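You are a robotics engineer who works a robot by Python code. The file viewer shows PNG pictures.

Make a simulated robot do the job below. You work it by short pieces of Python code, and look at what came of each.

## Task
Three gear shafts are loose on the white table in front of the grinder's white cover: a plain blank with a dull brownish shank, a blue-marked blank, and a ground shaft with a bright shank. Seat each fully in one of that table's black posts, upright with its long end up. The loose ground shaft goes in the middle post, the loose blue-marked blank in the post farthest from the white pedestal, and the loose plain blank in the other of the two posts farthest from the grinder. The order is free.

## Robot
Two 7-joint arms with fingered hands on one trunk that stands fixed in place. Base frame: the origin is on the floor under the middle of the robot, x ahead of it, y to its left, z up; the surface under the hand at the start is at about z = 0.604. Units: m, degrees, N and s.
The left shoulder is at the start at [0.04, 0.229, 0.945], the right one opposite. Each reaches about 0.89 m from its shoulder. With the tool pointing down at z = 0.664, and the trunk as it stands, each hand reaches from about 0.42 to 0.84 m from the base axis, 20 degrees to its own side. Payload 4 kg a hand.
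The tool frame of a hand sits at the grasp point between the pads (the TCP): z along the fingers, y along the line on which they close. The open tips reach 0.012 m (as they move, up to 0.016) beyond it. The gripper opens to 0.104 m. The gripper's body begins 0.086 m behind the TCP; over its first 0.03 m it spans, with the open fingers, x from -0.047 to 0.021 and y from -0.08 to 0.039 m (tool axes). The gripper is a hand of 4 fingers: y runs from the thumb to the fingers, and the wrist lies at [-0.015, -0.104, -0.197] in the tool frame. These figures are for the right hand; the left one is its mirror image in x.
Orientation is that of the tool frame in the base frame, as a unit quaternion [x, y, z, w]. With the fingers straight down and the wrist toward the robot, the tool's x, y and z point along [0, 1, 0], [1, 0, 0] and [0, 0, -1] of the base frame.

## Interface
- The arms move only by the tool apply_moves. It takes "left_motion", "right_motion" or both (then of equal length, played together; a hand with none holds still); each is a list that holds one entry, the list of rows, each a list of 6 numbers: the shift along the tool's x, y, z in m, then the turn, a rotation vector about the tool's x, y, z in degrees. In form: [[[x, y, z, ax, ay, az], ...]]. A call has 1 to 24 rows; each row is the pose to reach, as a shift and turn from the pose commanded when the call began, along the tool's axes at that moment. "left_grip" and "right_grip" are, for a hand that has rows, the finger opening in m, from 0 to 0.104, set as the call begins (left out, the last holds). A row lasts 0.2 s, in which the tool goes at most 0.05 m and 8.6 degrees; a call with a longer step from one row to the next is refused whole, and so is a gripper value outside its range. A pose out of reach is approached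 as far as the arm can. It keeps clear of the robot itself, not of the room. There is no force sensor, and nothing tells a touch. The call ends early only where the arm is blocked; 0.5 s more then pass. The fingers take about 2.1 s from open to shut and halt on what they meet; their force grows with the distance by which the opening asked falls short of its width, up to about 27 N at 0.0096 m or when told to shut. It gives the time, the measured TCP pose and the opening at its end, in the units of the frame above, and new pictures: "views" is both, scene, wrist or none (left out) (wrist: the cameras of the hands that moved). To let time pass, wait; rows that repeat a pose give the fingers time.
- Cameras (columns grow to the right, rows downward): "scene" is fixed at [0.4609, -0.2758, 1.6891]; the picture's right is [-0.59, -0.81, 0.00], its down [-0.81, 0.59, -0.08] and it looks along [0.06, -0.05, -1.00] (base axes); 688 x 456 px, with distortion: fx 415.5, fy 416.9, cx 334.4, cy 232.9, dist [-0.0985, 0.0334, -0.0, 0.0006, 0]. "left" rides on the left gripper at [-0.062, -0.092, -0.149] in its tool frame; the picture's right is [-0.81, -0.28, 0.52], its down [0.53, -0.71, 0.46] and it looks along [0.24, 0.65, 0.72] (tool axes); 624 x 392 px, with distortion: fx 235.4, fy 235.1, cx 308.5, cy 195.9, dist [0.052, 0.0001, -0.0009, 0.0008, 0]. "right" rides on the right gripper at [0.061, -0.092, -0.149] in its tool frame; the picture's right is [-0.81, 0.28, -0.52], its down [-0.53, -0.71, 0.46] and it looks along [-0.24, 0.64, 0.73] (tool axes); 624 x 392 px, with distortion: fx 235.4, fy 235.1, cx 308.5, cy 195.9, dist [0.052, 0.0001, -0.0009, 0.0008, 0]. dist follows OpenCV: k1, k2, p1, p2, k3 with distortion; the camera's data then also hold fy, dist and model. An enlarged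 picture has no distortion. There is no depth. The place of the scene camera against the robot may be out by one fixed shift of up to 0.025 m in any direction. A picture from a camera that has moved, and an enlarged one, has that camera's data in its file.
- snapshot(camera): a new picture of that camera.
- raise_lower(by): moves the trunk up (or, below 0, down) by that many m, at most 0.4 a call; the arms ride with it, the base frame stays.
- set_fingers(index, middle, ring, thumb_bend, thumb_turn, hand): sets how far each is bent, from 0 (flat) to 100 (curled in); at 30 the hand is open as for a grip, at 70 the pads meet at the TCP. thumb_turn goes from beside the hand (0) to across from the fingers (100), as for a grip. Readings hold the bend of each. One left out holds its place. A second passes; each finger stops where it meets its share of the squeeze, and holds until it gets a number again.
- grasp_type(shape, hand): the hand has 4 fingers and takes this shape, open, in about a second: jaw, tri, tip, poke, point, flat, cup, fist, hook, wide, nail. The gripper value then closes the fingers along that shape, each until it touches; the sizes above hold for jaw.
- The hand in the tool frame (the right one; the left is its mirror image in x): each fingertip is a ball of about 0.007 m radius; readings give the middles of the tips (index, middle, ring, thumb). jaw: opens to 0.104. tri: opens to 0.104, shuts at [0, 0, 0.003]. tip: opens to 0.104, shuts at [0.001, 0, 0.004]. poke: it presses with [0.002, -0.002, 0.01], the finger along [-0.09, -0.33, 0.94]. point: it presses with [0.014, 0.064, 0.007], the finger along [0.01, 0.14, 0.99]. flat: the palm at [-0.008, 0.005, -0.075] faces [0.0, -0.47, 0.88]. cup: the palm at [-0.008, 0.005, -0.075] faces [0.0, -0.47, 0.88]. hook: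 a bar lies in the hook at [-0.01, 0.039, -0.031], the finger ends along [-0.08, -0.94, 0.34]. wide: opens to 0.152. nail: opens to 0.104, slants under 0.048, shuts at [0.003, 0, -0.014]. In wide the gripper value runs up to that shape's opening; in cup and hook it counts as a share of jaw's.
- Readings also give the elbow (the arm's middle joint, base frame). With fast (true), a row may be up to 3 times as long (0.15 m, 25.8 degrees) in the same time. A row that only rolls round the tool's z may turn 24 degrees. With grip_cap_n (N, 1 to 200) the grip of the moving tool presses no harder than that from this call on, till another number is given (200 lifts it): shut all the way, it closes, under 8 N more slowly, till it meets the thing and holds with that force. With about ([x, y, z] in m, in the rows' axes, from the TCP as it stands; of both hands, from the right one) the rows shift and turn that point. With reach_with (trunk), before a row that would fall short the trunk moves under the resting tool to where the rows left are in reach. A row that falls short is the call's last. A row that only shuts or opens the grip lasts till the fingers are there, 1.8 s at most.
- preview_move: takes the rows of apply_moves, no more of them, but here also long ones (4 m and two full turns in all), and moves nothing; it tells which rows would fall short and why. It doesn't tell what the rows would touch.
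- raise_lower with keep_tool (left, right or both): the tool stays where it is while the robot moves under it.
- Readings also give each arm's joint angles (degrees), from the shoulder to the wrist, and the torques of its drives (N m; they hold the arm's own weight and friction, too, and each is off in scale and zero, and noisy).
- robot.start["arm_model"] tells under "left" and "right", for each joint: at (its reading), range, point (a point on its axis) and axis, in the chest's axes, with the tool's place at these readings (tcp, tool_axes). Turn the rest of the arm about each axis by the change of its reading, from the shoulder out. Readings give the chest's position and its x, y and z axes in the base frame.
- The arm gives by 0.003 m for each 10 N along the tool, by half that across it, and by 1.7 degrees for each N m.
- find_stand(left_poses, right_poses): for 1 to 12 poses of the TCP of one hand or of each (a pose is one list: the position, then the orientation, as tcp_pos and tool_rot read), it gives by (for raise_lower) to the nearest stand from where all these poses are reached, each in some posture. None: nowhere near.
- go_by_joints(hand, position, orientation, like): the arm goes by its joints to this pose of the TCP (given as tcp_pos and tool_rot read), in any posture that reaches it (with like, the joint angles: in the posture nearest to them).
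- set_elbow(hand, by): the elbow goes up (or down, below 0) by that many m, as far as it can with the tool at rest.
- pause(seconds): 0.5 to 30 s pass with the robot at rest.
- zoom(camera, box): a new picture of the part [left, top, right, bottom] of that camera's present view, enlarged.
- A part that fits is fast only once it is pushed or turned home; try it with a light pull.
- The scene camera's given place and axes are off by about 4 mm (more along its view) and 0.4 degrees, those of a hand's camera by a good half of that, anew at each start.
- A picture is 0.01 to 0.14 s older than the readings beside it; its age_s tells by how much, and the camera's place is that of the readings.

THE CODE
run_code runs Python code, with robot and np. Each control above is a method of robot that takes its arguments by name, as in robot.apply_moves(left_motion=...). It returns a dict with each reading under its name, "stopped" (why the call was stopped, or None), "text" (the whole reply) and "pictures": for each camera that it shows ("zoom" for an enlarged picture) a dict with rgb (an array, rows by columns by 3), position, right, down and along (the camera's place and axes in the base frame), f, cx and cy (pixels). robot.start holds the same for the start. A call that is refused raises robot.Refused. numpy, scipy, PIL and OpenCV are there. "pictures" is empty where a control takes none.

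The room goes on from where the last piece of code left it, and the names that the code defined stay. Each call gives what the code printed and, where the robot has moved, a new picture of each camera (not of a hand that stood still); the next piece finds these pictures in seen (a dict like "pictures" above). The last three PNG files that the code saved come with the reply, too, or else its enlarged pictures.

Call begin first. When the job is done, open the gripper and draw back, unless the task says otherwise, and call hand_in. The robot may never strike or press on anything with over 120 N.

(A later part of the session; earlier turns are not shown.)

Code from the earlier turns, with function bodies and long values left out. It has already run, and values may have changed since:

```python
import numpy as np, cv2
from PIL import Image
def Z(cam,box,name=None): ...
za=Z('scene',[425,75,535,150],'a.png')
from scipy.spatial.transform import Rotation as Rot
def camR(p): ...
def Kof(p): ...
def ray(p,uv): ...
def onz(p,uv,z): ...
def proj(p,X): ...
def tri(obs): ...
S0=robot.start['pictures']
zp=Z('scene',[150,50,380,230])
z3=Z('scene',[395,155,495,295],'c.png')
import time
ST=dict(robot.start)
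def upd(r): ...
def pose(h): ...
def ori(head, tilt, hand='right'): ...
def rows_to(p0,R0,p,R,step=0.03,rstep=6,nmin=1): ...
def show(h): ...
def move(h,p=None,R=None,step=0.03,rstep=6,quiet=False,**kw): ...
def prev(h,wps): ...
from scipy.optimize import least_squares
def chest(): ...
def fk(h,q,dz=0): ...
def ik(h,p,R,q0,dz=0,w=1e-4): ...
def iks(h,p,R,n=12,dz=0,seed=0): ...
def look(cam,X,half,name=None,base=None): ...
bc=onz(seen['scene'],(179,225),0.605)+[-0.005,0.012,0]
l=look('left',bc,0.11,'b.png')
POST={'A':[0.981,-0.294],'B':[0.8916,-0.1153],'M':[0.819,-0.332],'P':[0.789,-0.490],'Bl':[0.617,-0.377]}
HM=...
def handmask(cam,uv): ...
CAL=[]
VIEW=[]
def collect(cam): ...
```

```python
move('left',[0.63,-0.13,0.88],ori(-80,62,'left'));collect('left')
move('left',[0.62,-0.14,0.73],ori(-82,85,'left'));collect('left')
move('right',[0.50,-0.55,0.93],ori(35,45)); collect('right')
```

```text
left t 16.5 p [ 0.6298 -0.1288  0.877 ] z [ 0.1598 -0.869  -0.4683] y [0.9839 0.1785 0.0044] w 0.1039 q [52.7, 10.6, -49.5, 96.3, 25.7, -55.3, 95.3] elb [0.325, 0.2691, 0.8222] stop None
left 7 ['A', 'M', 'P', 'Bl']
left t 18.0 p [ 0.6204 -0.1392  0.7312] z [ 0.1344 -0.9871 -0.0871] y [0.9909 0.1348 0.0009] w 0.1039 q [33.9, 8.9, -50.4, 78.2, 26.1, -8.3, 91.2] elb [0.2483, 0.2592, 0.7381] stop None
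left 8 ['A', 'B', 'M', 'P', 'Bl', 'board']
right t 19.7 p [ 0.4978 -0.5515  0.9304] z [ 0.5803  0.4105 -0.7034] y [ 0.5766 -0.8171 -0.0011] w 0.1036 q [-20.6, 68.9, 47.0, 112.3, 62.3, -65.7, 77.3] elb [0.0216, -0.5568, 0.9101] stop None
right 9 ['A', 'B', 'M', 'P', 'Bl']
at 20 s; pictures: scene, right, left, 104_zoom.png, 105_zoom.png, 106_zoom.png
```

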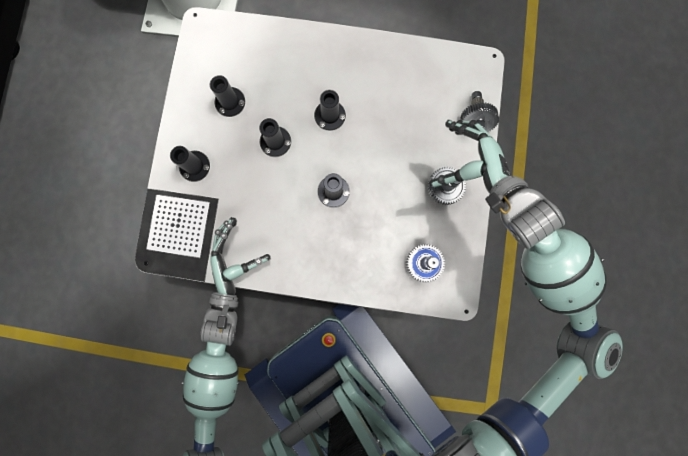

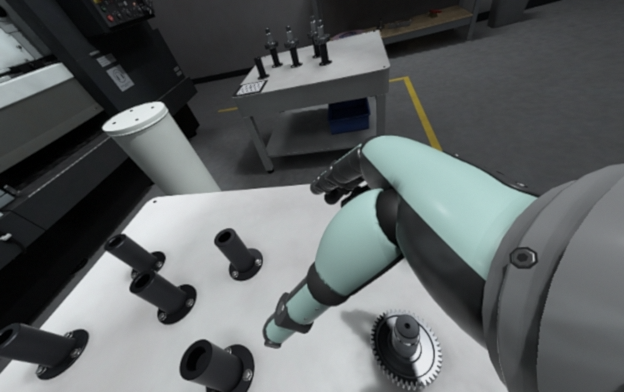

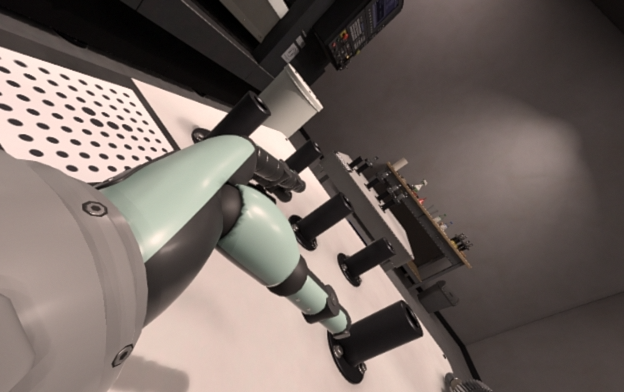

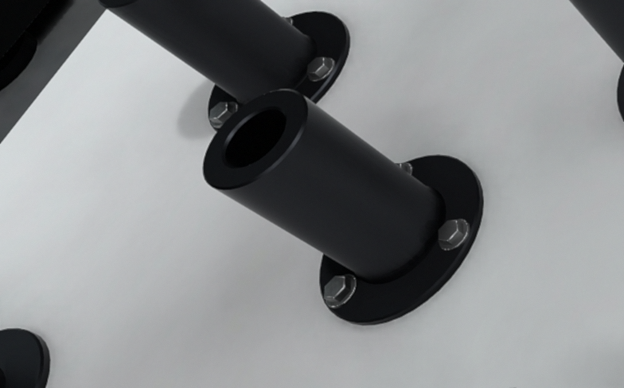

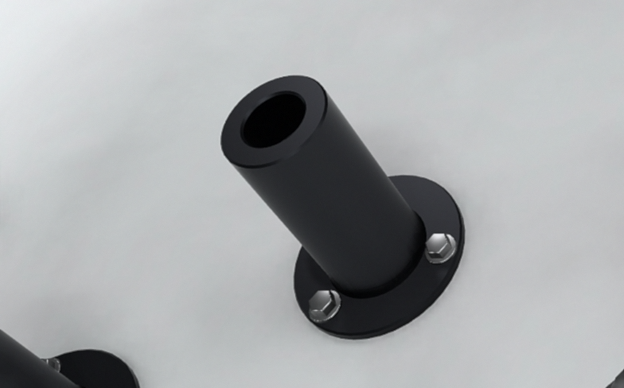

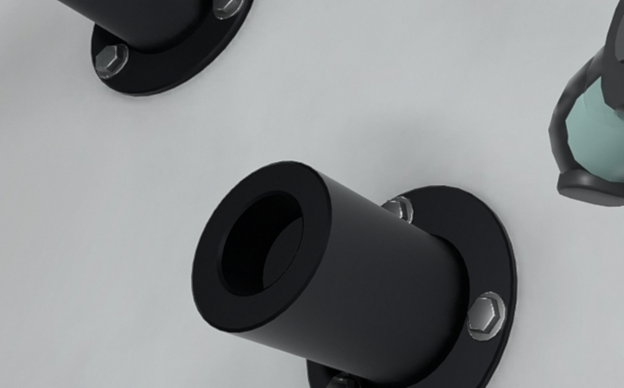

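```python
from scipy.ndimage import map_coordinates, gaussian_filter
DEL={'scene':np.r_[0,0,0,0,0,0.],'left':np.zeros(6),'right':np.zeros(6)}
DEL['scene'][:3]=camR(S0['scene']).T@np.array([-0.005,0.012,0])
def orth(M):
    U,_,V=np.linalg.svd(M);return U@V
def cpose(p,d=None,cam=None):
    if d is None: d=DEL[cam or p['cam']]
    R=p.get('_R')
    if R is None: R=p['_R']=orth(camR(p))
    return p['position']+R@d[:3],R@Rot.from_rotvec(d[3:6]).as_matrix()
def fix(p,cam=None):
    C,R=cpose(p,cam=cam);q=dict(p);q.pop('_R',None);q.update(position=C,right=R[:,0],down=R[:,1],along=R[:,2]);return q
def pj(p,X,CR=None):
    C,R=CR or cpose(p);Y=(X-C)@R;return Y[:,:2]/Y[:,2:]*p['f']+[p['cx'],p['cy']]
def basis(a):
    e1=np.cross([0,1,0.],a) if abs(a[1])<0.9 else np.cross([1,0,0.],a);e1/=np.linalg.norm(e1);return np.array([e1,np.cross(a,e1),a]).T
def hits(Cl,Pl,cyl,eps,tmax):
    r,z0,z1=cyl;r-=eps;z0+=eps;z1-=eps;D=Pl-Cl
    A=(D[:,:2]**2).sum(1);B=D[:,:2]@Cl[:2];c=Cl[:2]@Cl[:2]-r*r;disc=B*B-A*c;ok=disc>0;s=np.sqrt(np.maximum(disc,0))
    t0=(-B-s)/A;t1=(-B+s)/A;dz=np.where(abs(D[:,2])<1e-9,1e-9,D[:,2]);u0=(z0-Cl[2])/dz;u1=(z1-Cl[2])/dz
    return ok&(np.maximum(t0,np.minimum(u0,u1))<np.minimum(np.minimum(t1,np.maximum(u0,u1)),tmax))
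def outline(cyls,o,a,C,outer=True,nphi=72,dl=0.003):
    # rows: cyl index, phi, t(0..1), kind(0 side,1 rim)
    Bm=basis(a);Cl=Bm.T@(C-o);rho=np.hypot(*Cl[:2]);ph0=np.arctan2(Cl[1],Cl[0]);S=[]
    for i,(r,z0,z1) in enumerate(cyls):
        al=np.arccos(min(1,r/rho))
        if rho>r*1.2 and z1-z0>0.008:
            for sg in(1,-1):
                for t in np.arange(0.002,z1-z0-0.0015,dl): S.append((i,ph0+sg*al,t/(z1-z0),0))
        for ph in np.linspace(-np.pi,np.pi,nphi,endpoint=False):
            front=abs(ph)<al
            for t,face in((1,Cl[2]>z1),(0,Cl[2]<z0)):
                if front!=face: S.append((i,ph0+ph,t,1))
    S=np.array(S);Pl=locpts(cyls,S);keep=np.ones(len(S),bool)
    for j,cy in enumerate(cyls):
        keep&=~(hits(Cl,Pl,cy,-0.0008,5 if outer else 0.995)&(S[:,0]!=j))
    return S[keep]
def locpts(cyls,S):
    c=np.array(cyls)[S[:,0].astype(int)];return np.c_[c[:,0]*np.cos(S[:,1]),c[:,0]*np.sin(S[:,1]),c[:,1]+(c[:,2]-c[:,1])*S[:,2]]
def wpts(cyls,o,a,S): return o+locpts(cyls,S)@basis(a).T
def full_uv(p,X):
    b={'position':p['position'],'right':p['right'],'down':p['down'],'along':p['along'],'f':235.4,'fy':235.1,'cx':308.5,'cy':195.9,'dist':np.array([0.052,0.0001,-0.0009,0.0008,0])};return proj(b,X)
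def match(p,cyls,o,a,S,srch,pol=1,thr=6,mask=True):
    X=wpts(cyls,o,a,S);uv=pj(p,X);Bm=basis(a)
    rad=np.c_[np.cos(S[:,1]),np.sin(S[:,1]),0*S[:,1]]@Bm.T;tan=np.where(S[:,3:4]==0,a,np.cross(a,rad))
    t2=pj(p,X+1e-4*tan)-uv;t2/=np.linalg.norm(t2,axis=1)[:,None];n=np.c_[t2[:,1],-t2[:,0]]
    c=np.array(cyls)[S[:,0].astype(int)];mid=pj(p,o+np.outer(np.where(S[:,3]==0,c[:,1]+(c[:,2]-c[:,1])*S[:,2],(c[:,1]+c[:,2])/2),a))
    n*=np.sign(((uv-mid)*n).sum(1))[:,None]
    if '_g' not in p: p['_g']=gaussian_filter(p['rgb'].astype(float).mean(2),0.7)
    g=p['_g'];H,W=g.shape;s=np.arange(-srch-1,srch+1.01,0.5)
    pr=0
    for k in(-1.5,0,1.5):
        P=uv[:,None]+s[None,:,None]*n[:,None]+k*t2[:,None];pr=pr+map_coordinates(g,[P[...,1],P[...,0]],order=1,mode='nearest')/3
    d=(pr[:,2:]-pr[:,:-2]);d=abs(d) if pol==0 else d*pol;ss=s[1:-1]
    j=np.argmax(d[:,1:-1],1)+1;I=np.arange(len(j));y0,y1,y2=d[I,j-1],d[I,j],d[I,j+1]
    den=y0-2*y1+y2;off=ss[j]+np.where(den<0,0.25*(y0-y2)/np.minimum(den,-1e-6),0).clip(-.5,.5)
    m=uv+off[:,None]*n;ok=(y1>thr)&(y1>=y0)&(y1>=y2)&(m[:,0]>3)&(m[:,0]<W-4)&(m[:,1]>3)&(m[:,1]<H-4)
    if mask and p['cam']!='scene': ok&=~np.array([handmask(p['cam'],u) for u in full_uv(p,X)])
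    return S[ok],m[ok],n[ok]
UP=np.array([0,0,1.])
def postc(g): return [(g[0],g[2],g[3]),(g[1],g[4],g[2])]
G=np.array([0.0225,0.039,0.609,0.719,0.604]);PN=list(POST);PX=np.array([POST[n] for n in PN])
def draw(p,cyls,o,a,m=None,outer=False,img=None):
    im=np.ascontiguousarray(p['rgb'].copy()) if img is None else img;S=outline(cyls,o,a,cpose(p)[0],outer)
    for u in pj(p,wpts(cyls,o,a,S)): cv2.circle(im,tuple(np.round(u*16).astype(int)),14,(255,0,0),-1,cv2.LINE_AA,4)
    if m is not None:
        for u in m: cv2.circle(im,tuple(np.round(u*16).astype(int)),12,(0,255,0),-1,cv2.LINE_AA,4)
    return im
DV={}
def calib(srch,perview=False):
    global G,PX
    obs=[]
    for p in CAL:
        if p['what']=='board':continue
        i=PN.index(p['what']);o=np.r_[PX[i],0];S=outline(postc(G),o,UP,cpose(p)[0],nphi=48,dl=0.006)
        S,m,n=match(p,postc(G),o,UP,S,srch,1,12)
        if len(S)>12: obs.append((p,i,S,m,n))
    def un(x): return {c:x[6*k:6*k+6] for k,c in enumerate(('scene','left','right'))},x[18:23],x[23:33].reshape(5,2)
    def f(x,sp=False):
        D,g,px=un(x);r=[]
        for p,i,S,m,n in obs:
            CR=cpose(p,D[p['cam']]);X=wpts(postc(g),np.r_[px[i],0],UP,S)
            r.append(((pj(p,X,CR)-m)*n).sum(1)/p['f']*((X-CR[0])@CR[1][:,2])*1000)
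        if sp: return r
        return np.concatenate(r+[x[6:9]*150,x[9:12]*80,x[12:15]*150,x[15:18]*80,x[3:6]*40])
    x0=np.r_[DEL['scene'],DEL['left'],DEL['right'],G,PX.ravel()]
    s=least_squares(f,x0,loss='cauchy',f_scale=max(0.3,srch/12),x_scale=0.001,max_nfev=15)
    D,G,PX=un(s.x);DEL.update(D);r=f(s.x,True)
    print(srch,len(obs),'med',np.median(abs(np.concatenate(r))));return obs,r
t=time.time()
for s_ in(22,10,5): obs,rr=calib(s_)
print(time.time()-t);print(DEL,G,dict(zip(PN,PX)))
print([(o[0]['vid'],o[0]['what'],round(float(np.median(abs(r))),2)) for o,r in zip(obs,rr)])
```

```text
22 42 med 0.3405391308591895
10 41 med 0.25796356788119945
5 41 med 0.2142916483866806
14.497309923171997
{'scene': array([-0.0047,  0.0194, -0.008 ,  0.0037,  0.0001,  0.0072]), 'left': array([ 0.0008, -0.0007, -0.0028, -0.0031, -0.0009,  0.0049]), 'right': array([ 0.0012, -0.0052,  0.0029, -0.0054, -0.002 , -0.0038])} [0.0234 0.0425 0.6072 0.717  0.6034] {'A': array([ 0.9822, -0.2967]), 'B': array([ 0.8922, -0.1161]), 'M': array([ 0.8155, -0.3323]), 'P': array([ 0.786 , -0.4942]), 'Bl': array([ 0.612 , -0.3776])}
[(0, 'A', 0.08), (0, 'B', 0.15), (0, 'M', 0.1), (0, 'P', 0.15), (0, 'Bl', 0.17), (1, 'A', 0.17), (1, 'B', 0.46), (1, 'M', 0.09), (1, 'P', 0.21), (2, 'A', 0.29), (2, 'B', 0.09), (2, 'M', 0.18), (2, 'P', 0.13), (2, 'Bl', 0.28), (3, 'A', 1.58), (3, 'B', 2.01), (3, 'M', 1.46), (3, 'P', 1.09), (3, 'Bl', 1.13), (4, 'A', 0.15), (4, 'B', 0.29), (4, 'M', 0.19), (5, 'A', 0.72), (5, 'B', 0.49), (5, 'M', 0.28), (5, 'Bl', 0.24), (6, 'A', 0.11), (6, 'M', 0.16), (7, 'A', 0.11), (7, 'M', 0.1), (7, 'P', 0.28), (7, 'Bl', 0.25), (8, 'B', 0.29), (8, 'M', 0.1), (8, 'P', 0.3), (8, 'Bl', 0.21), (9, 'A', 0.28), (9, 'B', 0.35), (9, 'M', 0.28), (9, 'P', 0.39), (9, 'Bl', 0.1)]
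at 20 s; pictures: none, as the robot has not moved
```

```python
DV=np.zeros((len(VIEW),6))
def calib2(srch):
    global G,PX,DV
    obs=[]
    for p in CAL:
        if p['what']=='board':continue
        i=PN.index(p['what']);o=np.r_[PX[i],0];keep=DEL[p['cam']].copy();DEL[p['cam']]=keep+DV[p['vid']]
        S=outline(postc(G),o,UP,cpose(p)[0],nphi=48,dl=0.006)
        S,m,n=match(p,postc(G),o,UP,S,srch,1,12);DEL[p['cam']]=keep
        if len(S)>12: obs.append((p,i,S,m,n))
    def un(x): return {c:x[6*k:6*k+6] for k,c in enumerate(('scene','left','right'))},x[18:23],x[23:33].reshape(5,2),x[33:].reshape(-1,6)
    def f(x,sp=False):
        D,g,px,dv=un(x);r=[]
        for p,i,S,m,n in obs:
            CR=cpose(p,D[p['cam']]+dv[p['vid']]);X=wpts(postc(g),np.r_[px[i],0],UP,S)
            r.append(((pj(p,X,CR)-m)*n).sum(1)/p['f']*((X-CR[0])@CR[1][:,2])*1000)
        if sp: return r
        r=np.concatenate(r);c=max(0.15,srch/25);r=np.sign(r)*c*np.sqrt(np.log1p((r/c)**2))/0.3
        return np.concatenate([r,x[6:9]/0.002,x[9:12]/0.004,x[12:15]/0.002,x[15:18]/0.004,x[3:6]/0.007,(dv/np.r_[[0.0007]*3,[0.002]*3]).ravel(),dv[0]*1e5])
    x0=np.r_[DEL['scene'],DEL['left'],DEL['right'],G,PX.ravel(),DV.ravel()]
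    s=least_squares(f,x0,x_scale=0.001,max_nfev=12)
    D,G,PX,DV=un(s.x);DEL.update(D);r=f(s.x,True)
    print(srch,len(obs),'med',np.median(abs(np.concatenate(r))));return obs,r
for s_ in(10,4): obs,rr=calib2(s_)
print(DEL,G,dict(zip(PN,PX)));print(DV*1000)
print([(o[0]['vid'],o[0]['what'],round(float(np.median(abs(r))),2)) for o,r in zip(obs,rr)])
ims=[draw(o[0],postc(G),np.r_[PX[o[1]],0],UP,o[3])[:388,:624] for o in obs if (o[0]['vid'],o[0]['what']) in[(0,'M'),(3,'P'),(8,'M'),(9,'P')]]
Image.fromarray(np.vstack([np.hstack(ims[:2]),np.hstack(ims[2:4])])).save('a.png')
```

```text
10 41 med 0.05888473616734203
4 41 med 0.05543658326843722
{'scene': array([-0.0056,  0.0213, -0.0044,  0.0048, -0.0004,  0.0104]), 'left': array([ 0.0012,  0.0009, -0.0022, -0.0011, -0.0011,  0.0047]), 'right': array([-0.    , -0.0017,  0.0032, -0.0025, -0.0011, -0.0007])} [0.0233 0.0423 0.6081 0.7173 0.6042] {'A': array([ 0.9808, -0.2965]), 'B': array([ 0.8918, -0.1164]), 'M': array([ 0.8144, -0.3315]), 'P': array([ 0.7848, -0.4925]), 'Bl': array([ 0.6114, -0.3759])}
[[ 0.     -0.      0.      0.     -0.      0.    ]
 [-0.1169 -0.3069  0.2959 -0.8924  0.8008  0.2661]
 [ 0.7456 -0.328  -0.0686 -0.2463 -0.4383 -0.0185]
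 [-0.0168  0.4     0.0151 -0.9581 -1.9837 -0.4153]
 [-0.0367 -0.7936  0.3482 -0.7178  0.3096  0.3486]
 [-0.0225  0.304   0.1251  2.0092  1.4798  0.5337]
 [-0.0551 -0.0327 -0.2617 -0.9359 -0.3706  0.2296]
 [ 0.0208  0.5884  0.061   1.13   -0.0887  0.9074]
 [ 0.2902 -0.1428 -0.3617  0.4305 -0.6047 -0.2347]
 [-0.6709  0.2146 -0.0269 -0.7199  0.3778 -0.6165]]
[(0, 'A', 0.05), (0, 'B', 0.08), (0, 'M', 0.05), (0, 'P', 0.08), (0, 'Bl', 0.06), (1, 'A', 0.06), (1, 'B', 0.04), (1, 'M', 0.08), (1, 'P', 0.08), (2, 'A', 0.04), (2, 'B', 0.06), (2, 'M', 0.06), (2, 'P', 0.03), (2, 'Bl', 0.06), (3, 'A', 0.08), (3, 'B', 0.06), (3, 'M', 0.06), (3, 'P', 0.02), (3, 'Bl', 0.05), (4, 'A', 0.05), (4, 'B', 0.06), (4, 'M', 0.05), (5, 'A', 0.06), (5, 'B', 0.05), (5, 'M', 0.08), (5, 'Bl', 0.03), (6, 'A', 0.04), (6, 'M', 0.03), (7, 'A', 0.05), (7, 'M', 0.05), (7, 'P', 0.06), (7, 'Bl', 0.07), (8, 'B', 0.17), (8, 'M', 0.05), (8, 'P', 0.04), (8, 'Bl', 0.11), (9, 'A', 0.07), (9, 'B', 0.05), (9, 'M', 0.06), (9, 'P', 0.04), (9, 'Bl', 0.06)]
at 20 s; pictures: a.png
```

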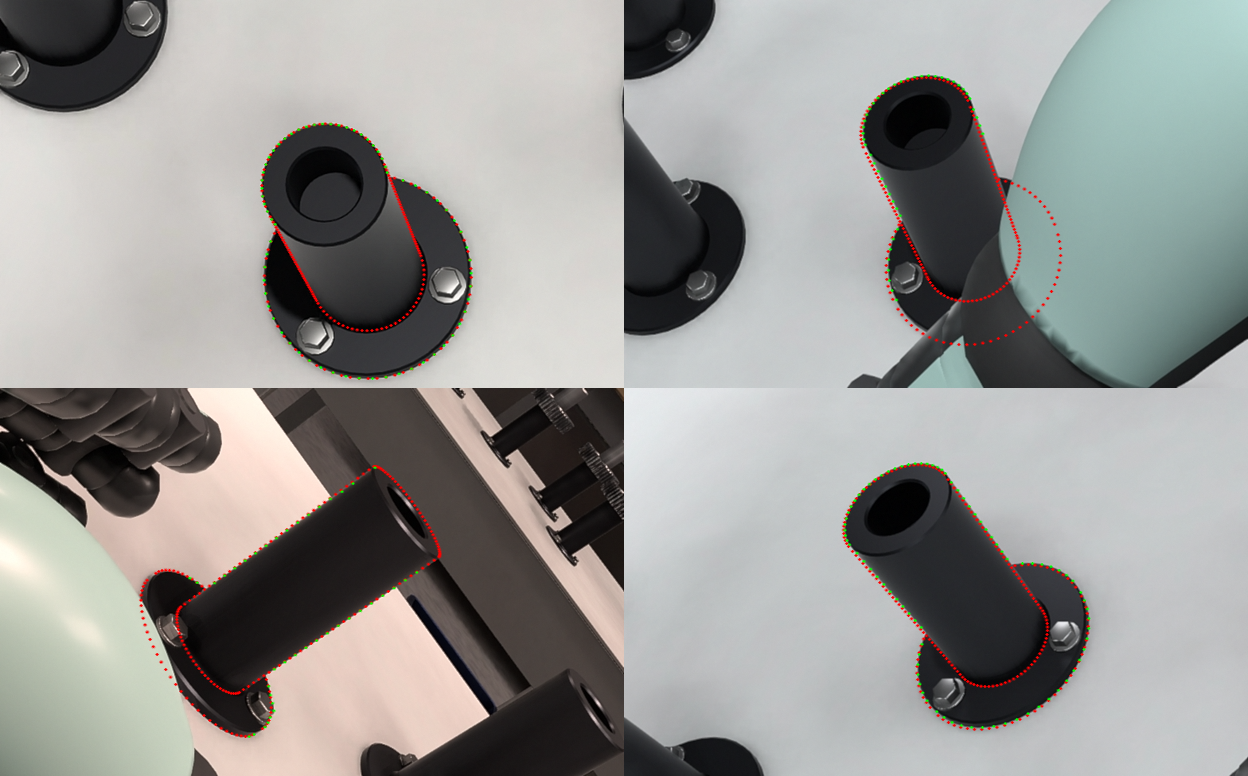

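```python
POST={n:PX[i].copy() for i,n in enumerate(PN)}
ZT=0.6042;ZP=0.7178
g_r=look('right',[0.452,-0.61,0.68],0.09,'a.png')
move('left',[0.50,-0.16,0.76],ori(-122,80,'left'))
g_l=look('left',[0.452,-0.61,0.68],0.09,'b.png')
b_l=look('left',[0.33,-0.45,0.68],0.09,'c.png')
p_l=look('left',[0.56,-0.80,0.65],0.10)
```

```text
left t 21.7 p [ 0.5008 -0.1623  0.7614] z [-0.5245 -0.8338 -0.1722] y [ 0.8464 -0.5325  0.0001] w 0.1039 q [77.7, 17.5, -111.6, 79.9, 36.7, 25.4, 123.1] elb [0.3662, 0.3088, 0.9343] stop None
at 22 s; pictures: scene, left, a.png, b.png, c.png
```

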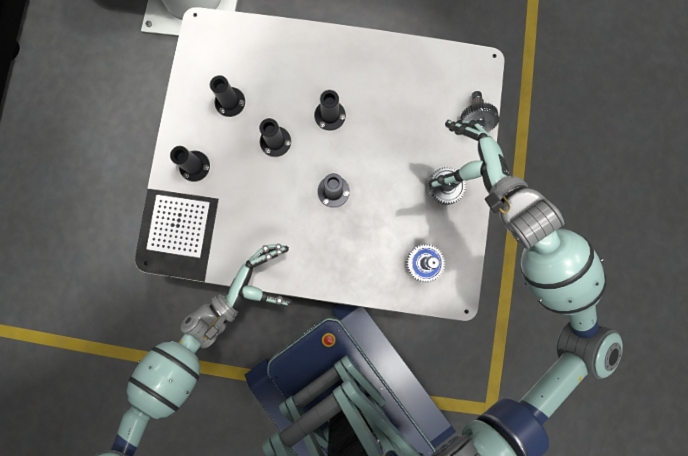

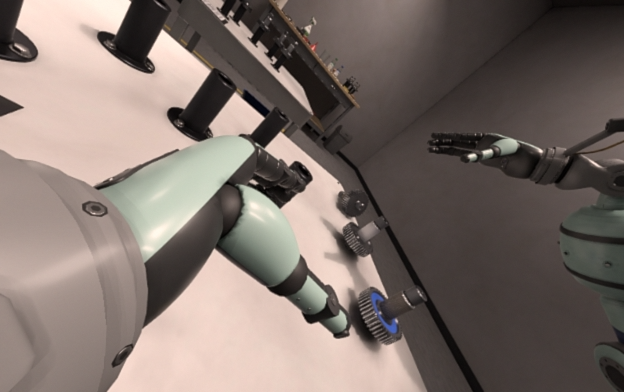

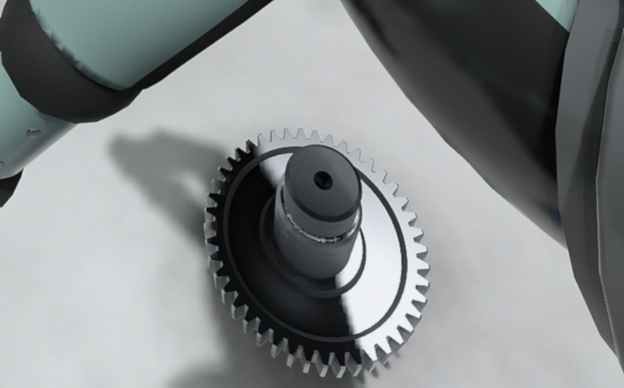

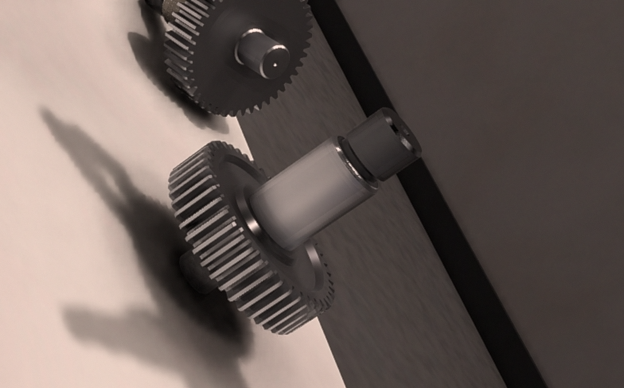

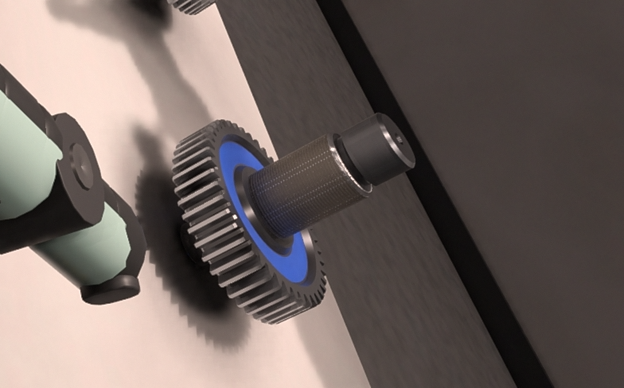

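```python
for z in (z3,za,zp): z['cam']='scene'
def rect(p,o,hw=0.065,z0=-0.01,z1=0.16,sc=4000,gam=0.6,a=UP,grid=True):
    C=cpose(p)[0];d=o-C;d=d-a*(d@a);d/=np.linalg.norm(d);rt=np.cross(d,a)
    us=np.arange(-hw,hw,1/sc);vs=np.arange(z1,z0,-1/sc);U,V=np.meshgrid(us,vs)
    uv=pj(p,o+U.reshape(-1,1)*rt+V.reshape(-1,1)*a).astype(np.float32).reshape(*U.shape,2)
    im=cv2.remap(p['rgb'],uv[...,0],uv[...,1],cv2.INTER_CUBIC);im=(255*(im/255.)**gam).astype(np.uint8)
    if grid:
        for v in np.arange(np.ceil(z0*100),z1*100):
            y=int(round((z1-v/100)*sc));cv2.line(im,(0,y),(14,y),(255,255,0),1);cv2.putText(im,str(int(v*10)),(16,y+4),0,0.4,(255,255,0),1)
            cv2.line(im,(int(hw*sc)-4,y),(int(hw*sc)+4,y),(255,0,0),1)
        for u in np.arange(-int(hw*100),hw*100):
            x=int(round((hw+u/100)*sc));cv2.line(im,(x,0),(x,12),(255,255,0),1)
    return im
gt,e=tri([(fix(z3),(380.5,77)),(fix(g_r),(323,180)),(fix(g_l),(400,131))]);print(gt,e)
bt,e=tri([(fix(z3),(305,347)),(fix(b_l),(399,139.5))]);print(bt,e)
pt,e=tri([(fix(za),(341.5,330)),(fix(g_l),(275,64))]);print(pt,e)
Image.fromarray(np.hstack([rect(g_l,np.r_[gt[:2],ZT]),rect(b_l,np.r_[bt[:2],ZT])])).save('a.png')
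Image.fromarray((255*(p_l['rgb']/255.)**0.6).astype(np.uint8)).save('b.png')
```

```text
[ 0.4445 -0.6166  0.7296] [0.0006970920128831784, 0.0002827392613040215, 0.000738602689217553]
[ 0.3203 -0.4496  0.7318] [4.730231584167447e-05, 4.73023158415861e-05]
[ 0.5067 -0.7707  0.666 ] [0.0003357814037571886, 0.0003357814037571061]
at 22 s; pictures: a.png, b.png
```

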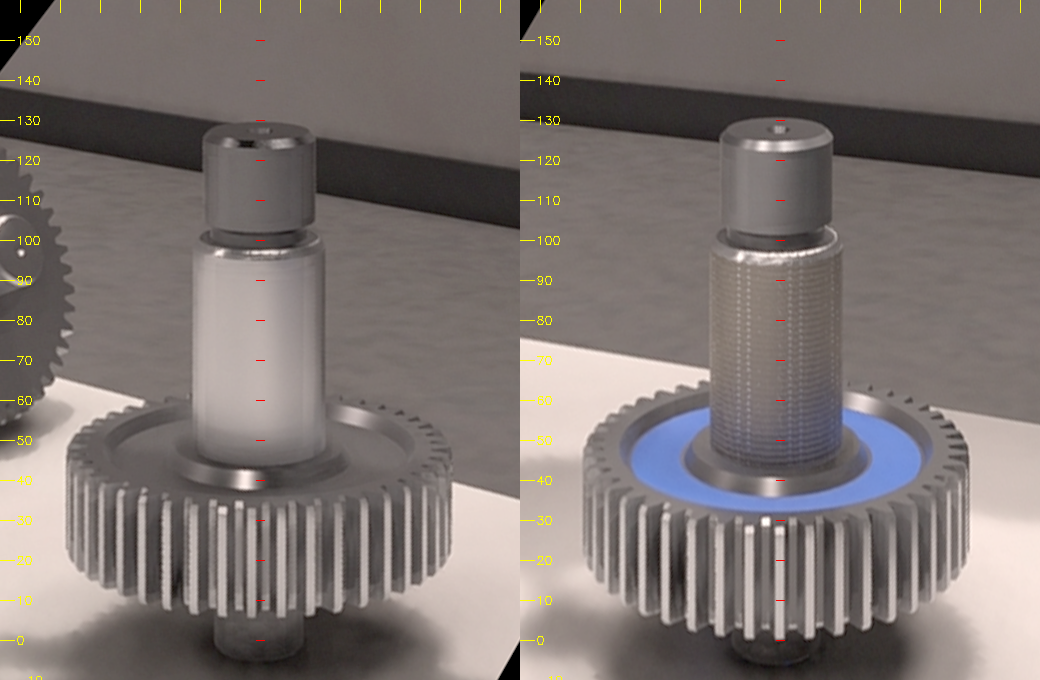

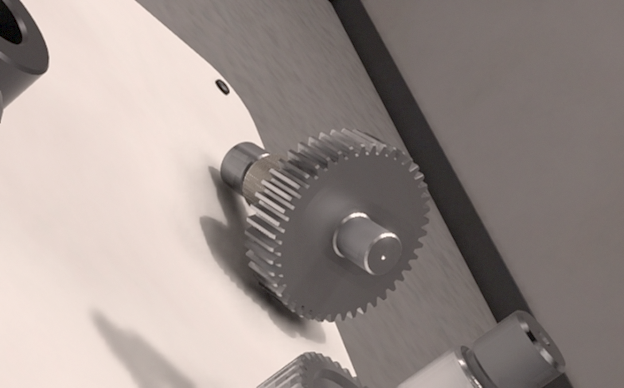

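```python
SH=[(0.011,0.0,0.023),(0.048,0.023,0.049),(0.0165,0.049,0.100),(0.014,0.104,0.128)]
def grip(h,w,n=1,**kw):
    r=upd(robot.apply_moves(**{h+'_motion':[[[0]*6]*n],h+'_grip':w},**kw))
    print(h,'w',ST[h+'_gripper_width'],'bend',ST[h+'_bend'],'tips',np.array(ST[h+'_fingertips']).round(4).tolist(),ST['stopped']);return r
def gam(im,g=0.6): return (255*(im/255.)**g).astype(np.uint8)
def tile(ims,name,cols=2):
    h=max(i.shape[0] for i in ims);w=max(i.shape[1] for i in ims);rows=-(-len(ims)//cols);o=np.zeros((h*rows,w*cols,3),np.uint8)
    for k,i in enumerate(ims): o[k//cols*h:k//cols*h+i.shape[0],k%cols*w:k%cols*w+i.shape[1]]=i
    Image.fromarray(o).save(name)
ims=[]
for sh in('jaw','tri'):
    upd(robot.grasp_type(shape=sh,hand='right'));print(sh,ST['right_fingertips'])
    grip('right',0.033)
    p,R=pose('right');X=p+R.apply([0,0,-0.03])
    ims+=[gam(look('scene',X+[0.005,-0.012,0],0.08)['rgb']),gam(look('left',X,0.08)['rgb'])]
tile(ims,'a.png')
```

```text
jaw [[0.006, 0.0581, 0.0034], [-0.0108, 0.0592, 0.0037], [-0.0287, 0.0587, 0.0001], [-0.0002, -0.0596, 0.002]]
right w 0.0306 bend [57.0, 57.0, 57.0, 59.0, 100.0] tips [[0.0056, 0.0234, 0.0032], [-0.0113, 0.0231, 0.0034], [-0.0276, 0.0246, 0.0004], [0.0001, -0.0239, 0.004]] None
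tri [[0.0077, 0.057, 0.0032], [-0.0089, 0.0582, 0.0052], [-0.025, -0.007, -0.0515], [-0.0002, -0.0584, 0.0019]]
right w 0.0322 bend [58.0, 58.0, 95.0, 57.0, 100.0] tips [[0.0082, 0.022, 0.0031], [-0.0089, 0.023, 0.0035], [-0.0237, -0.0071, -0.0548], [0.0004, -0.0243, 0.0029]] None
at 28 s; pictures: scene, right, a.png
```

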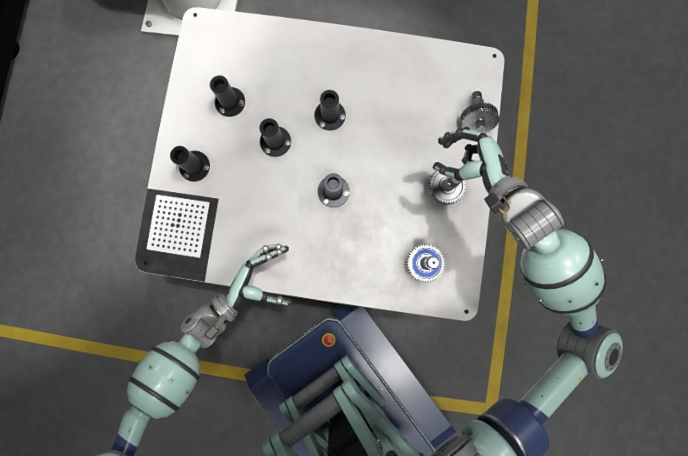

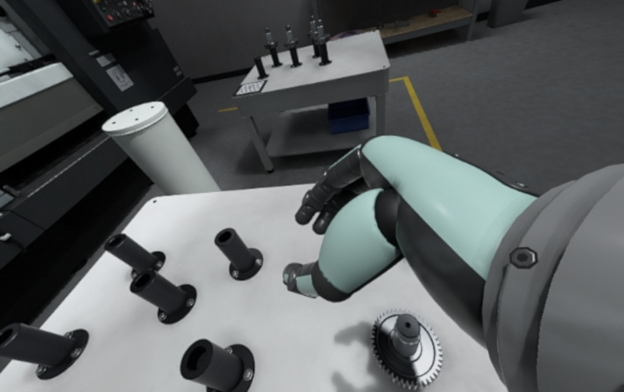

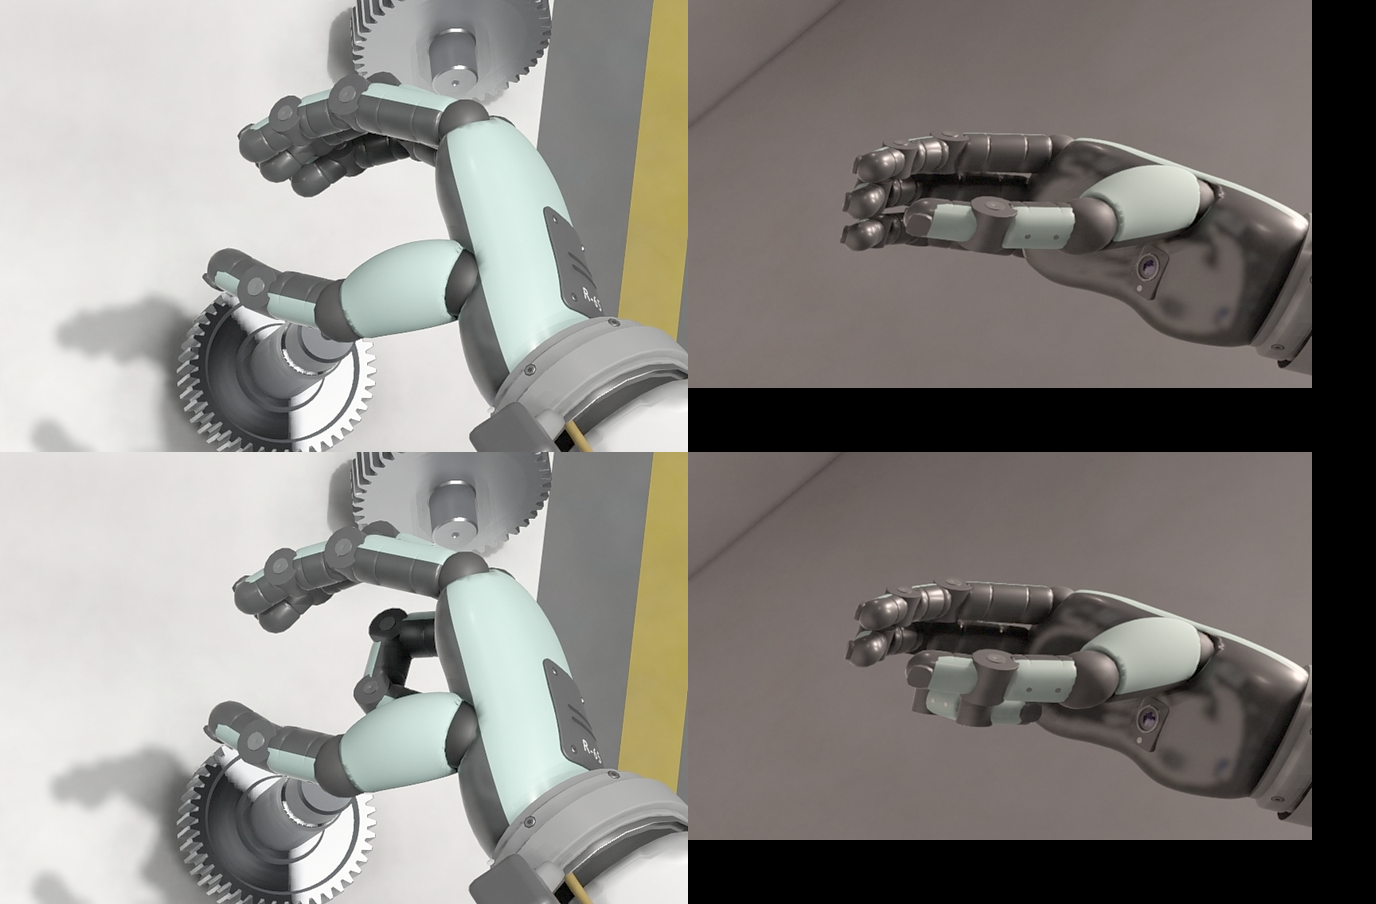

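```python
def hv(head): return np.array([np.cos(np.radians(head)),np.sin(np.radians(head)),0])
grip('right',0.08)
GS=np.array([0.4447,-0.6164,ZT]);hd=25
tg=GS+[0,0,0.084]-0.002*hv(hd)
prev('right',[(tg+[0,0,0.1],ori(hd,45)),(tg,ori(hd,45))])
move('right',tg+[0,0,0.10],ori(hd,45))
robot.pause(seconds=0.5)
g2=look('right',GS+[0,0,0.08],0.07);g3=look('left',GS+[0,0,0.12],0.13)
tile([draw(g2,SH,GS,UP),gam(draw(g3,SH,GS,UP))],'a.png')
```

```text
right w 0.078 bend [39.0, 40.0, 95.0, 40.0, 99.0] tips [[0.009, 0.0466, 0.0042], [-0.0085, 0.0473, 0.0042], [-0.0237, -0.0071, -0.0548], [0.0002, -0.0481, 0.0028]] None
every row is in reach
right fingertips at the last pose, as now bent (base frame): [[0.473, -0.657, 0.69], [0.461, -0.662, 0.678], [0.391, -0.636, 0.708], [0.426, -0.574, 0.684]]
right t 30.9 p [ 0.4422 -0.62    0.7865] z [ 0.6386  0.303  -0.7074] y [ 0.4288 -0.9034  0.0001] w 0.0783 q [-30.4, 50.5, 47.0, 110.2, 49.1, -53.5, 72.3] elb [-0.046, -0.5058, 0.831] stop None
at 31 s; pictures: scene, right, a.png
```

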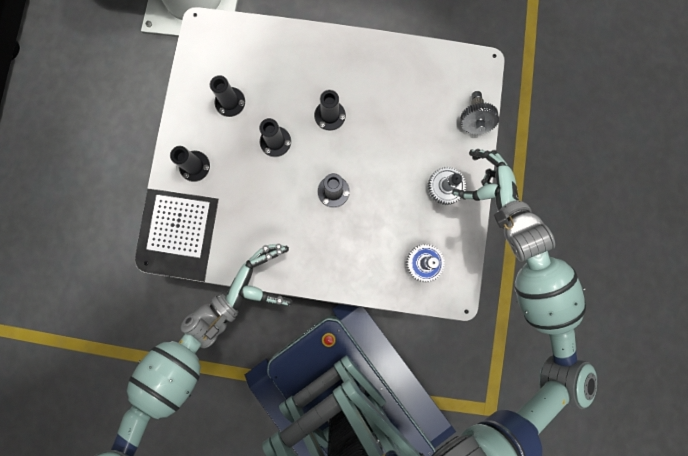

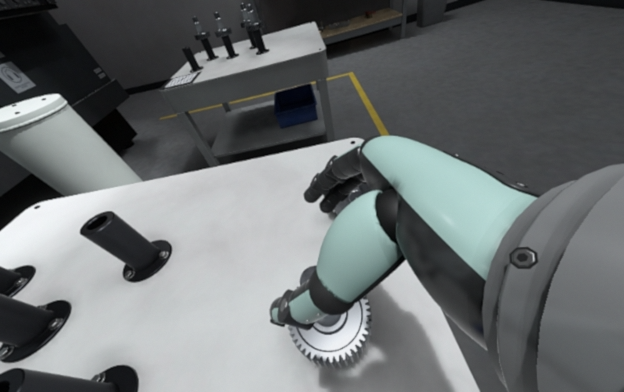

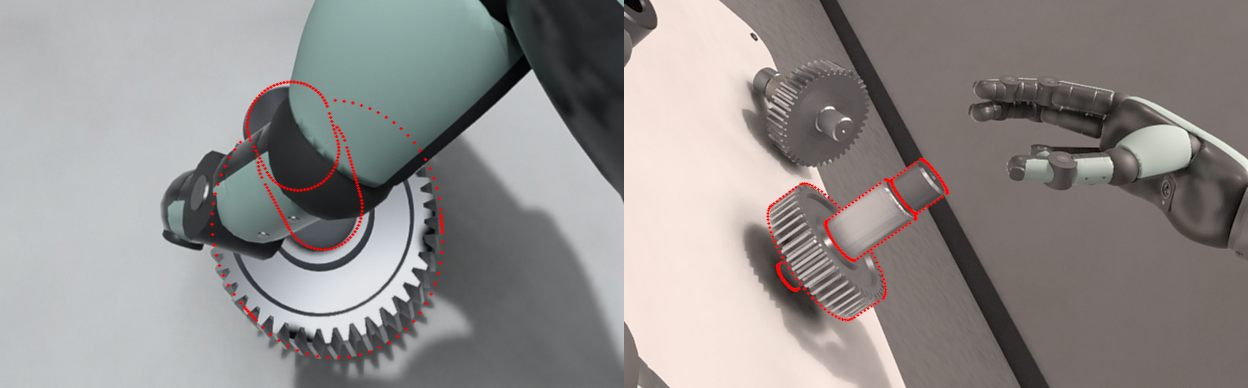

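```python
def rest(t=0.5): return upd(robot.pause(seconds=t))
rest();show('right')
move('right',tg+[0,0,0.05],ori(hd,45),step=0.02)
move('right',tg,ori(hd,45),step=0.012);rest();show('right');print(tg)
g2=look('right',GS+[0,0,0.08],0.06);g3=look('left',GS+[0,0,0.08],0.09);g4=look('scene',GS+[0.005,-0.012,0.08],0.08)
tile([draw(g2,SH,GS,UP),gam(draw(g3,SH,GS,UP)),draw(g4,SH,GS,UP)],'a.png')
```

```text
right t 31.9 p [ 0.4423 -0.6196  0.7869] z [ 0.639   0.3024 -0.7073] y [ 0.4272 -0.9042 -0.0007] w 0.0783 q [-30.3, 50.6, 47.0, 110.3, 49.0, -53.7, 72.4] elb [-0.046, -0.5058, 0.831] stop None
right t 32.9 p [ 0.4453 -0.6126  0.7385] z [ 0.6446  0.2924 -0.7064] y [ 0.4199 -0.9076  0.0075] w 0.0783 q [-29.5, 47.4, 41.0, 108.6, 43.7, -47.9, 73.4] elb [-0.0492, -0.4962, 0.8095] stop None
!! time_s: 34.4
left_tcp_pos: [0.498, -0.1597, 0.7617]
left_tool_rot: [0.669, 0.369, -0.563, 0.314]
left_gripper_width: 0.1039
left_shape: jaw
left_bend: [30.0, 30.0, 30.0, 30.0, 97.0]
left_fingertips: [[-0.006, 0.0584, 0.0026], [0.0116, 0.0592, 0.0043], [0.0281, 0.0602, 0.0], [0.0, -0.0588, 0.002]]
left_joint angles: [77.6, 17.5, -111.6, 79.8, 36.7, 25.4, 123.1]
left_joint torques: [18.73, -0.93, 6.
right t 34.4 p [ 0.4446 -0.6197  0.7084] z [ 0.6695  0.2701 -0.6919] y [ 0.4253 -0.9031  0.0589] w 0.0786 q [-28.5, 44.8, 37.5, 104.2, 41.8, -40.0, 69.8] elb [-0.0475, -0.4854, 0.801] stop None
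right t 34.9 p [ 0.4442 -0.6209  0.711 ] z [ 0.6741  0.2646 -0.6897] y [ 0.4239 -0.9032  0.0678] w 0.079 q [-28.6, 44.8, 37.6, 104.3, 41.5, -39.7, 69.7] elb [-0.0475, -0.4854, 0.801] stop None
[ 0.4429 -0.6172  0.6882]
at 35 s; pictures: scene, right, a.png
```

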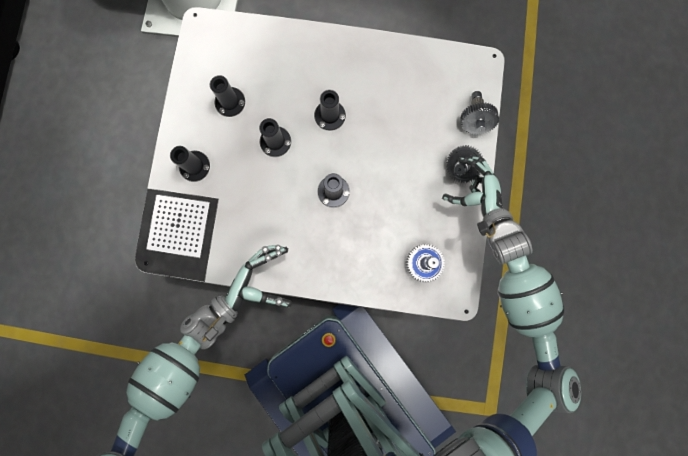

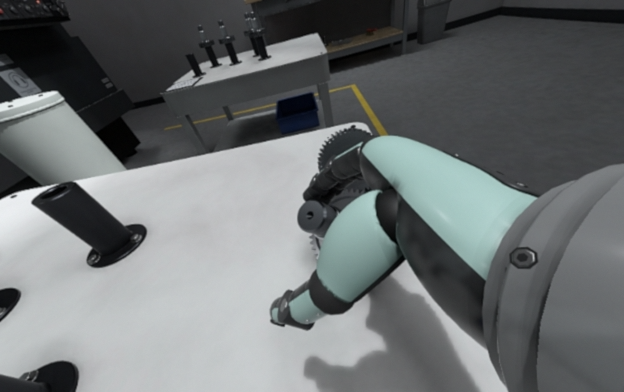

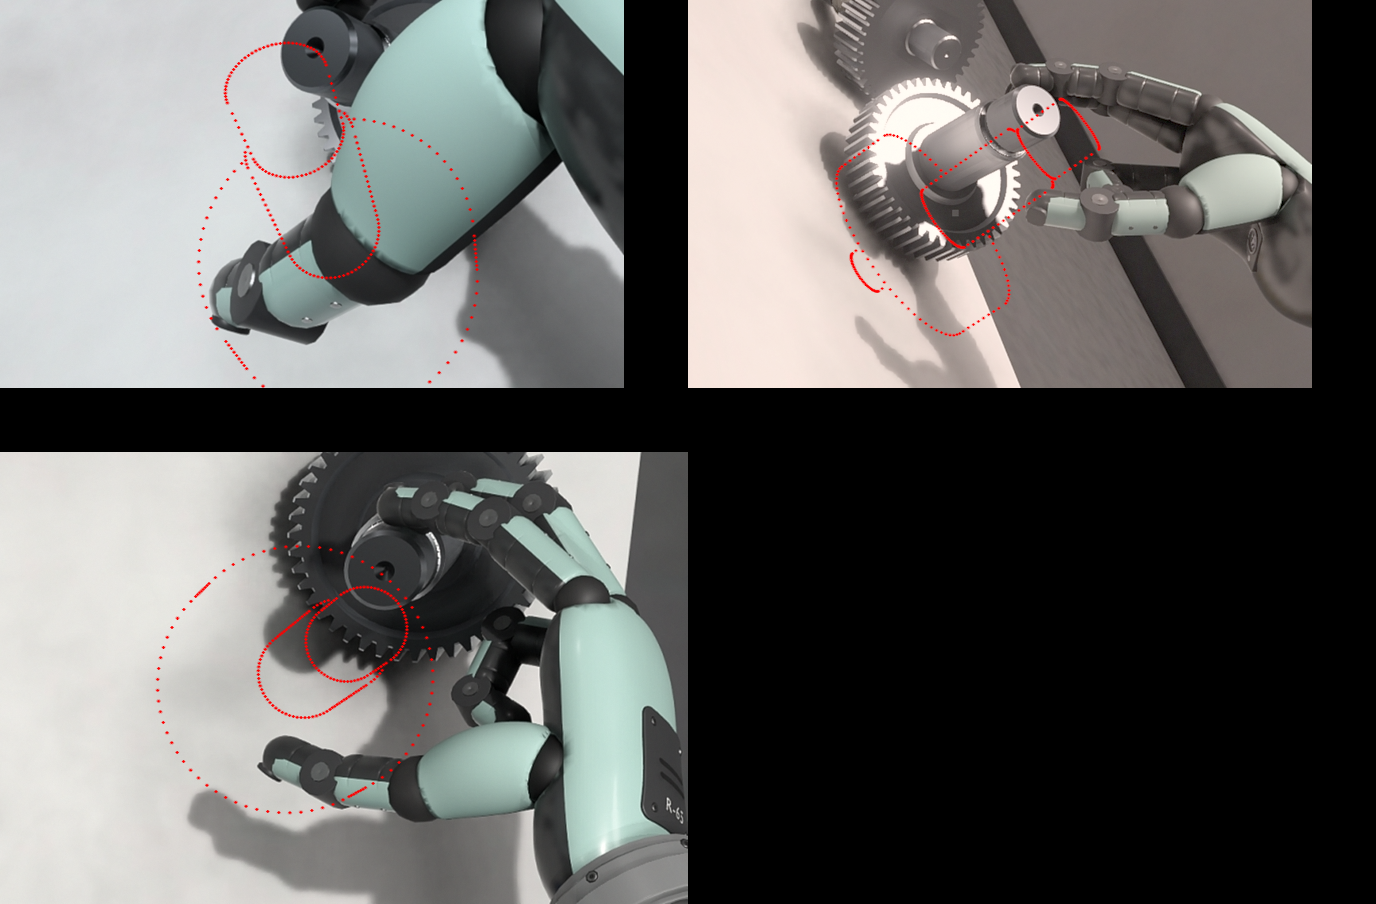

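```python
print(ST['text'])
tp,e=tri([(fix(g2),(314,47)),(fix(g3),(1037-688,110)),(fix(g4),(384,572-452))]);print('top',tp,e)
p,R=pose('right');print(p+R.apply(ST['right_fingertips']))
X=tp+[0.005,-0.02,-0.04]
h1=look('left',X,0.075);h2=look('scene',X+[0.005,-0.012,0],0.075);h3=look('right',X,0.075)
tile([gam(h['rgb']) for h in(h1,h2,h3)],'a.png')
```

```text
time_s: 34.9
left_tcp_pos: [0.4978, -0.1596, 0.7619]
left_tool_rot: [0.669, 0.369, -0.564, 0.314]
left_gripper_width: 0.1039
left_shape: jaw
left_bend: [30.0, 30.0, 30.0, 30.0, 97.0]
left_fingertips: [[-0.006, 0.0584, 0.0026], [0.0116, 0.0592, 0.0043], [0.0281, 0.0602, 0.0], [0.0, -0.0588, 0.002]]
left_joint angles: [77.6, 17.5, -111.6, 79.9, 36.7, 25.4, 123.1]
left_joint torques: [18.89, -0.59, 7.01, 2.24, 0.25, 0.59, -0.01]
left_elbow: [0.3663, 0.3045, 0.9299]
right_tcp_pos: [0.4442, -0.6209, 0.711]
right_tool_rot: [0.894, 0.213, 0.39, -0.055]
right_gripper_width: 0.079
right_shape: tri
right_bend: [40.0, 38.0, 95.0, 40.0, 99.0]
right_fingertips: [[0.0089, 0.0458, 0.0046], [-0.0028, 0.049, 0.0031], [-0.0237, -0.0071, -0.0548], [0.0002, -0.0481, 0.0028]]
right_joint angles: [-28.6, 44.8, 37.6, 104.3, 41.5, -39.7, 69.7]
right_joint torques: [-9.66, 1.97, -6.85, -6.82, 0.45, -5.99, -0.13]
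right_elbow: [-0.0475, -0.4854, 0.801]
trunk travel left (down, up): [-0.219, 0.288]
chest position: [0.011, 0.002, 1.0136]
chest axes: [[0.9999, 0.0, -0.0109], [-0.0001, 1.0, -0.0033], [0.0108, 0.0033, 0.9999]]
top [ 0.4576 -0.6404  0.7159] [0.0006341462462723382, 0.0016918734469458679, 0.0016929389195538633]
[[ 0.4721 -0.658   0.7174]
 [ 0.4654 -0.6653  0.7102]
 [ 0.3899 -0.637   0.7312]
 [ 0.4258 -0.5766  0.706 ]]
at 35 s; pictures: a.png
```

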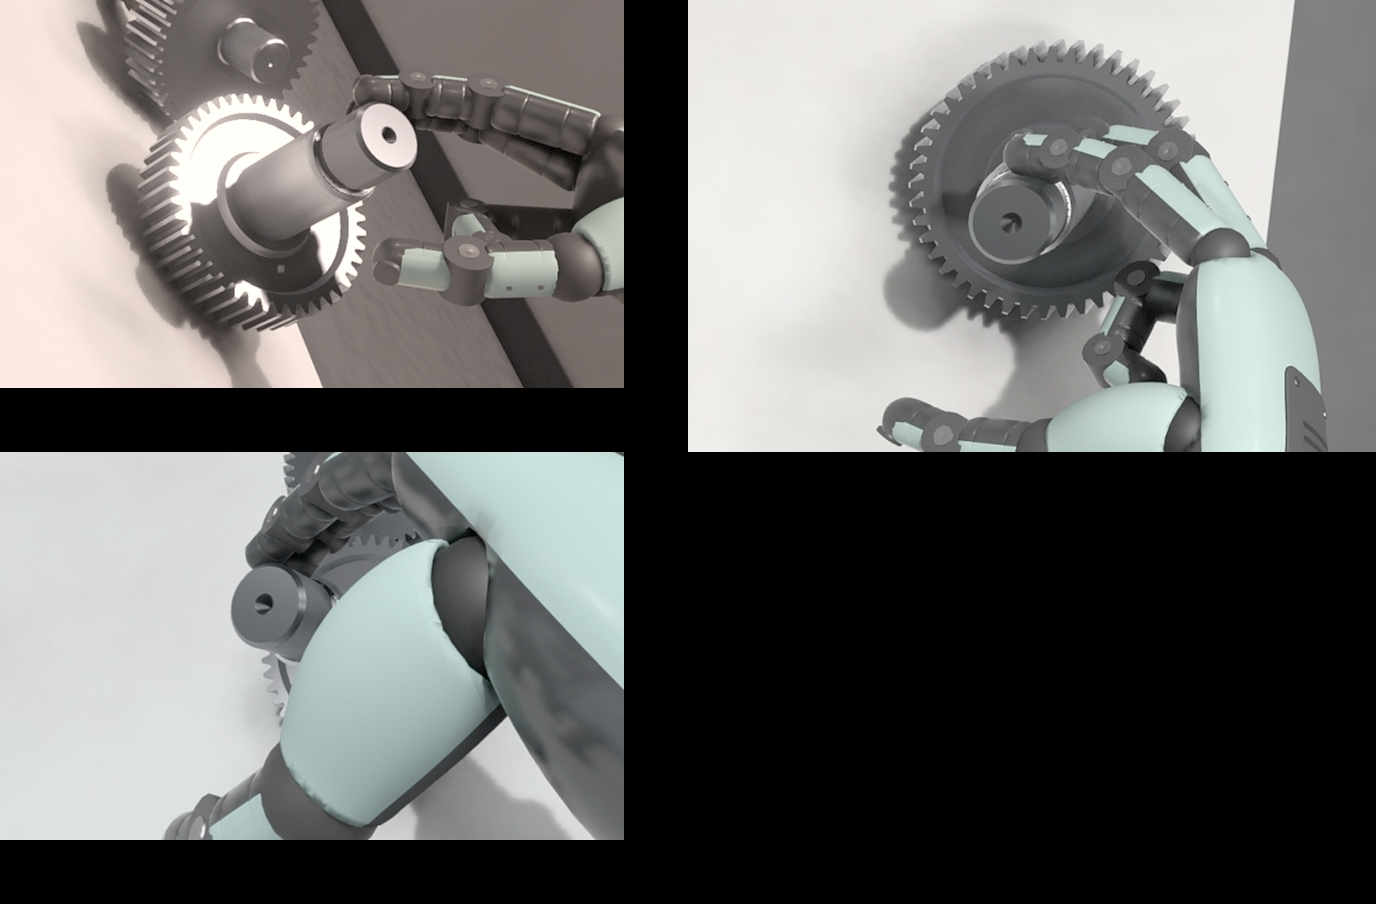

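```python
Rc=ori(25,45)
def rel(h,d,Rc=None,n=None,step=0.01,**kw):
    Rc=Rc or pose(h)[1];d=Rc.inv().apply(np.array(d,float));n=n or max(1,int(np.ceil(np.linalg.norm(d)/step)))
    r=upd(robot.apply_moves(**{h+'_motion':[[list(map(float,np.r_[d*i/n,0,0,0])) for i in range(1,n+1)]]},**kw));show(h);return r
rel('right',[0,0,0.04],Rc,step=0.004);print(ST['right_joint torques'],ST['right_fingertips'])
k1=look('left',X,0.09)
rel('right',[0,0,0.07],Rc,step=0.01);rest(1.0);print(ST['right_joint torques'])
k2=look('left',X,0.09);k3=look('scene',X+[0.005,-0.012,0],0.09);k4=look('right',X,0.09)
tile([gam(h['rgb']) for h in(k1,k2,k3,k4)],'a.png')
```

```text
right t 37.6 p [ 0.443  -0.6201  0.7274] z [ 0.6403  0.2995 -0.7073] y [ 0.4203 -0.9074 -0.0038] w 0.0772 q [-30.0, 47.7, 40.4, 106.3, 45.3, -46.0, 72.0] elb [-0.0503, -0.495, 0.8178] stop None
[4.2, 14.21, 7.44, 4.33, -0.13, 0.83, 0.21] [[0.009, 0.0473, 0.0041], [-0.0108, 0.0437, 0.0039], [-0.0237, -0.0071, -0.0548], [0.0002, -0.0481, 0.0028]]
right t 40.2 p [ 0.4438 -0.6189  0.7979] z [ 0.6403  0.2995 -0.7073] y [ 0.4203 -0.9074 -0.0038] w 0.0788 q [-30.9, 51.9, 48.2, 110.9, 49.6, -55.0, 73.9] elb [-0.0438, -0.514, 0.8369] stop None
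[4.53, 13.63, 7.9, 3.79, -0.12, 0.88, 0.14]
at 41 s; pictures: scene, right, a.png
```

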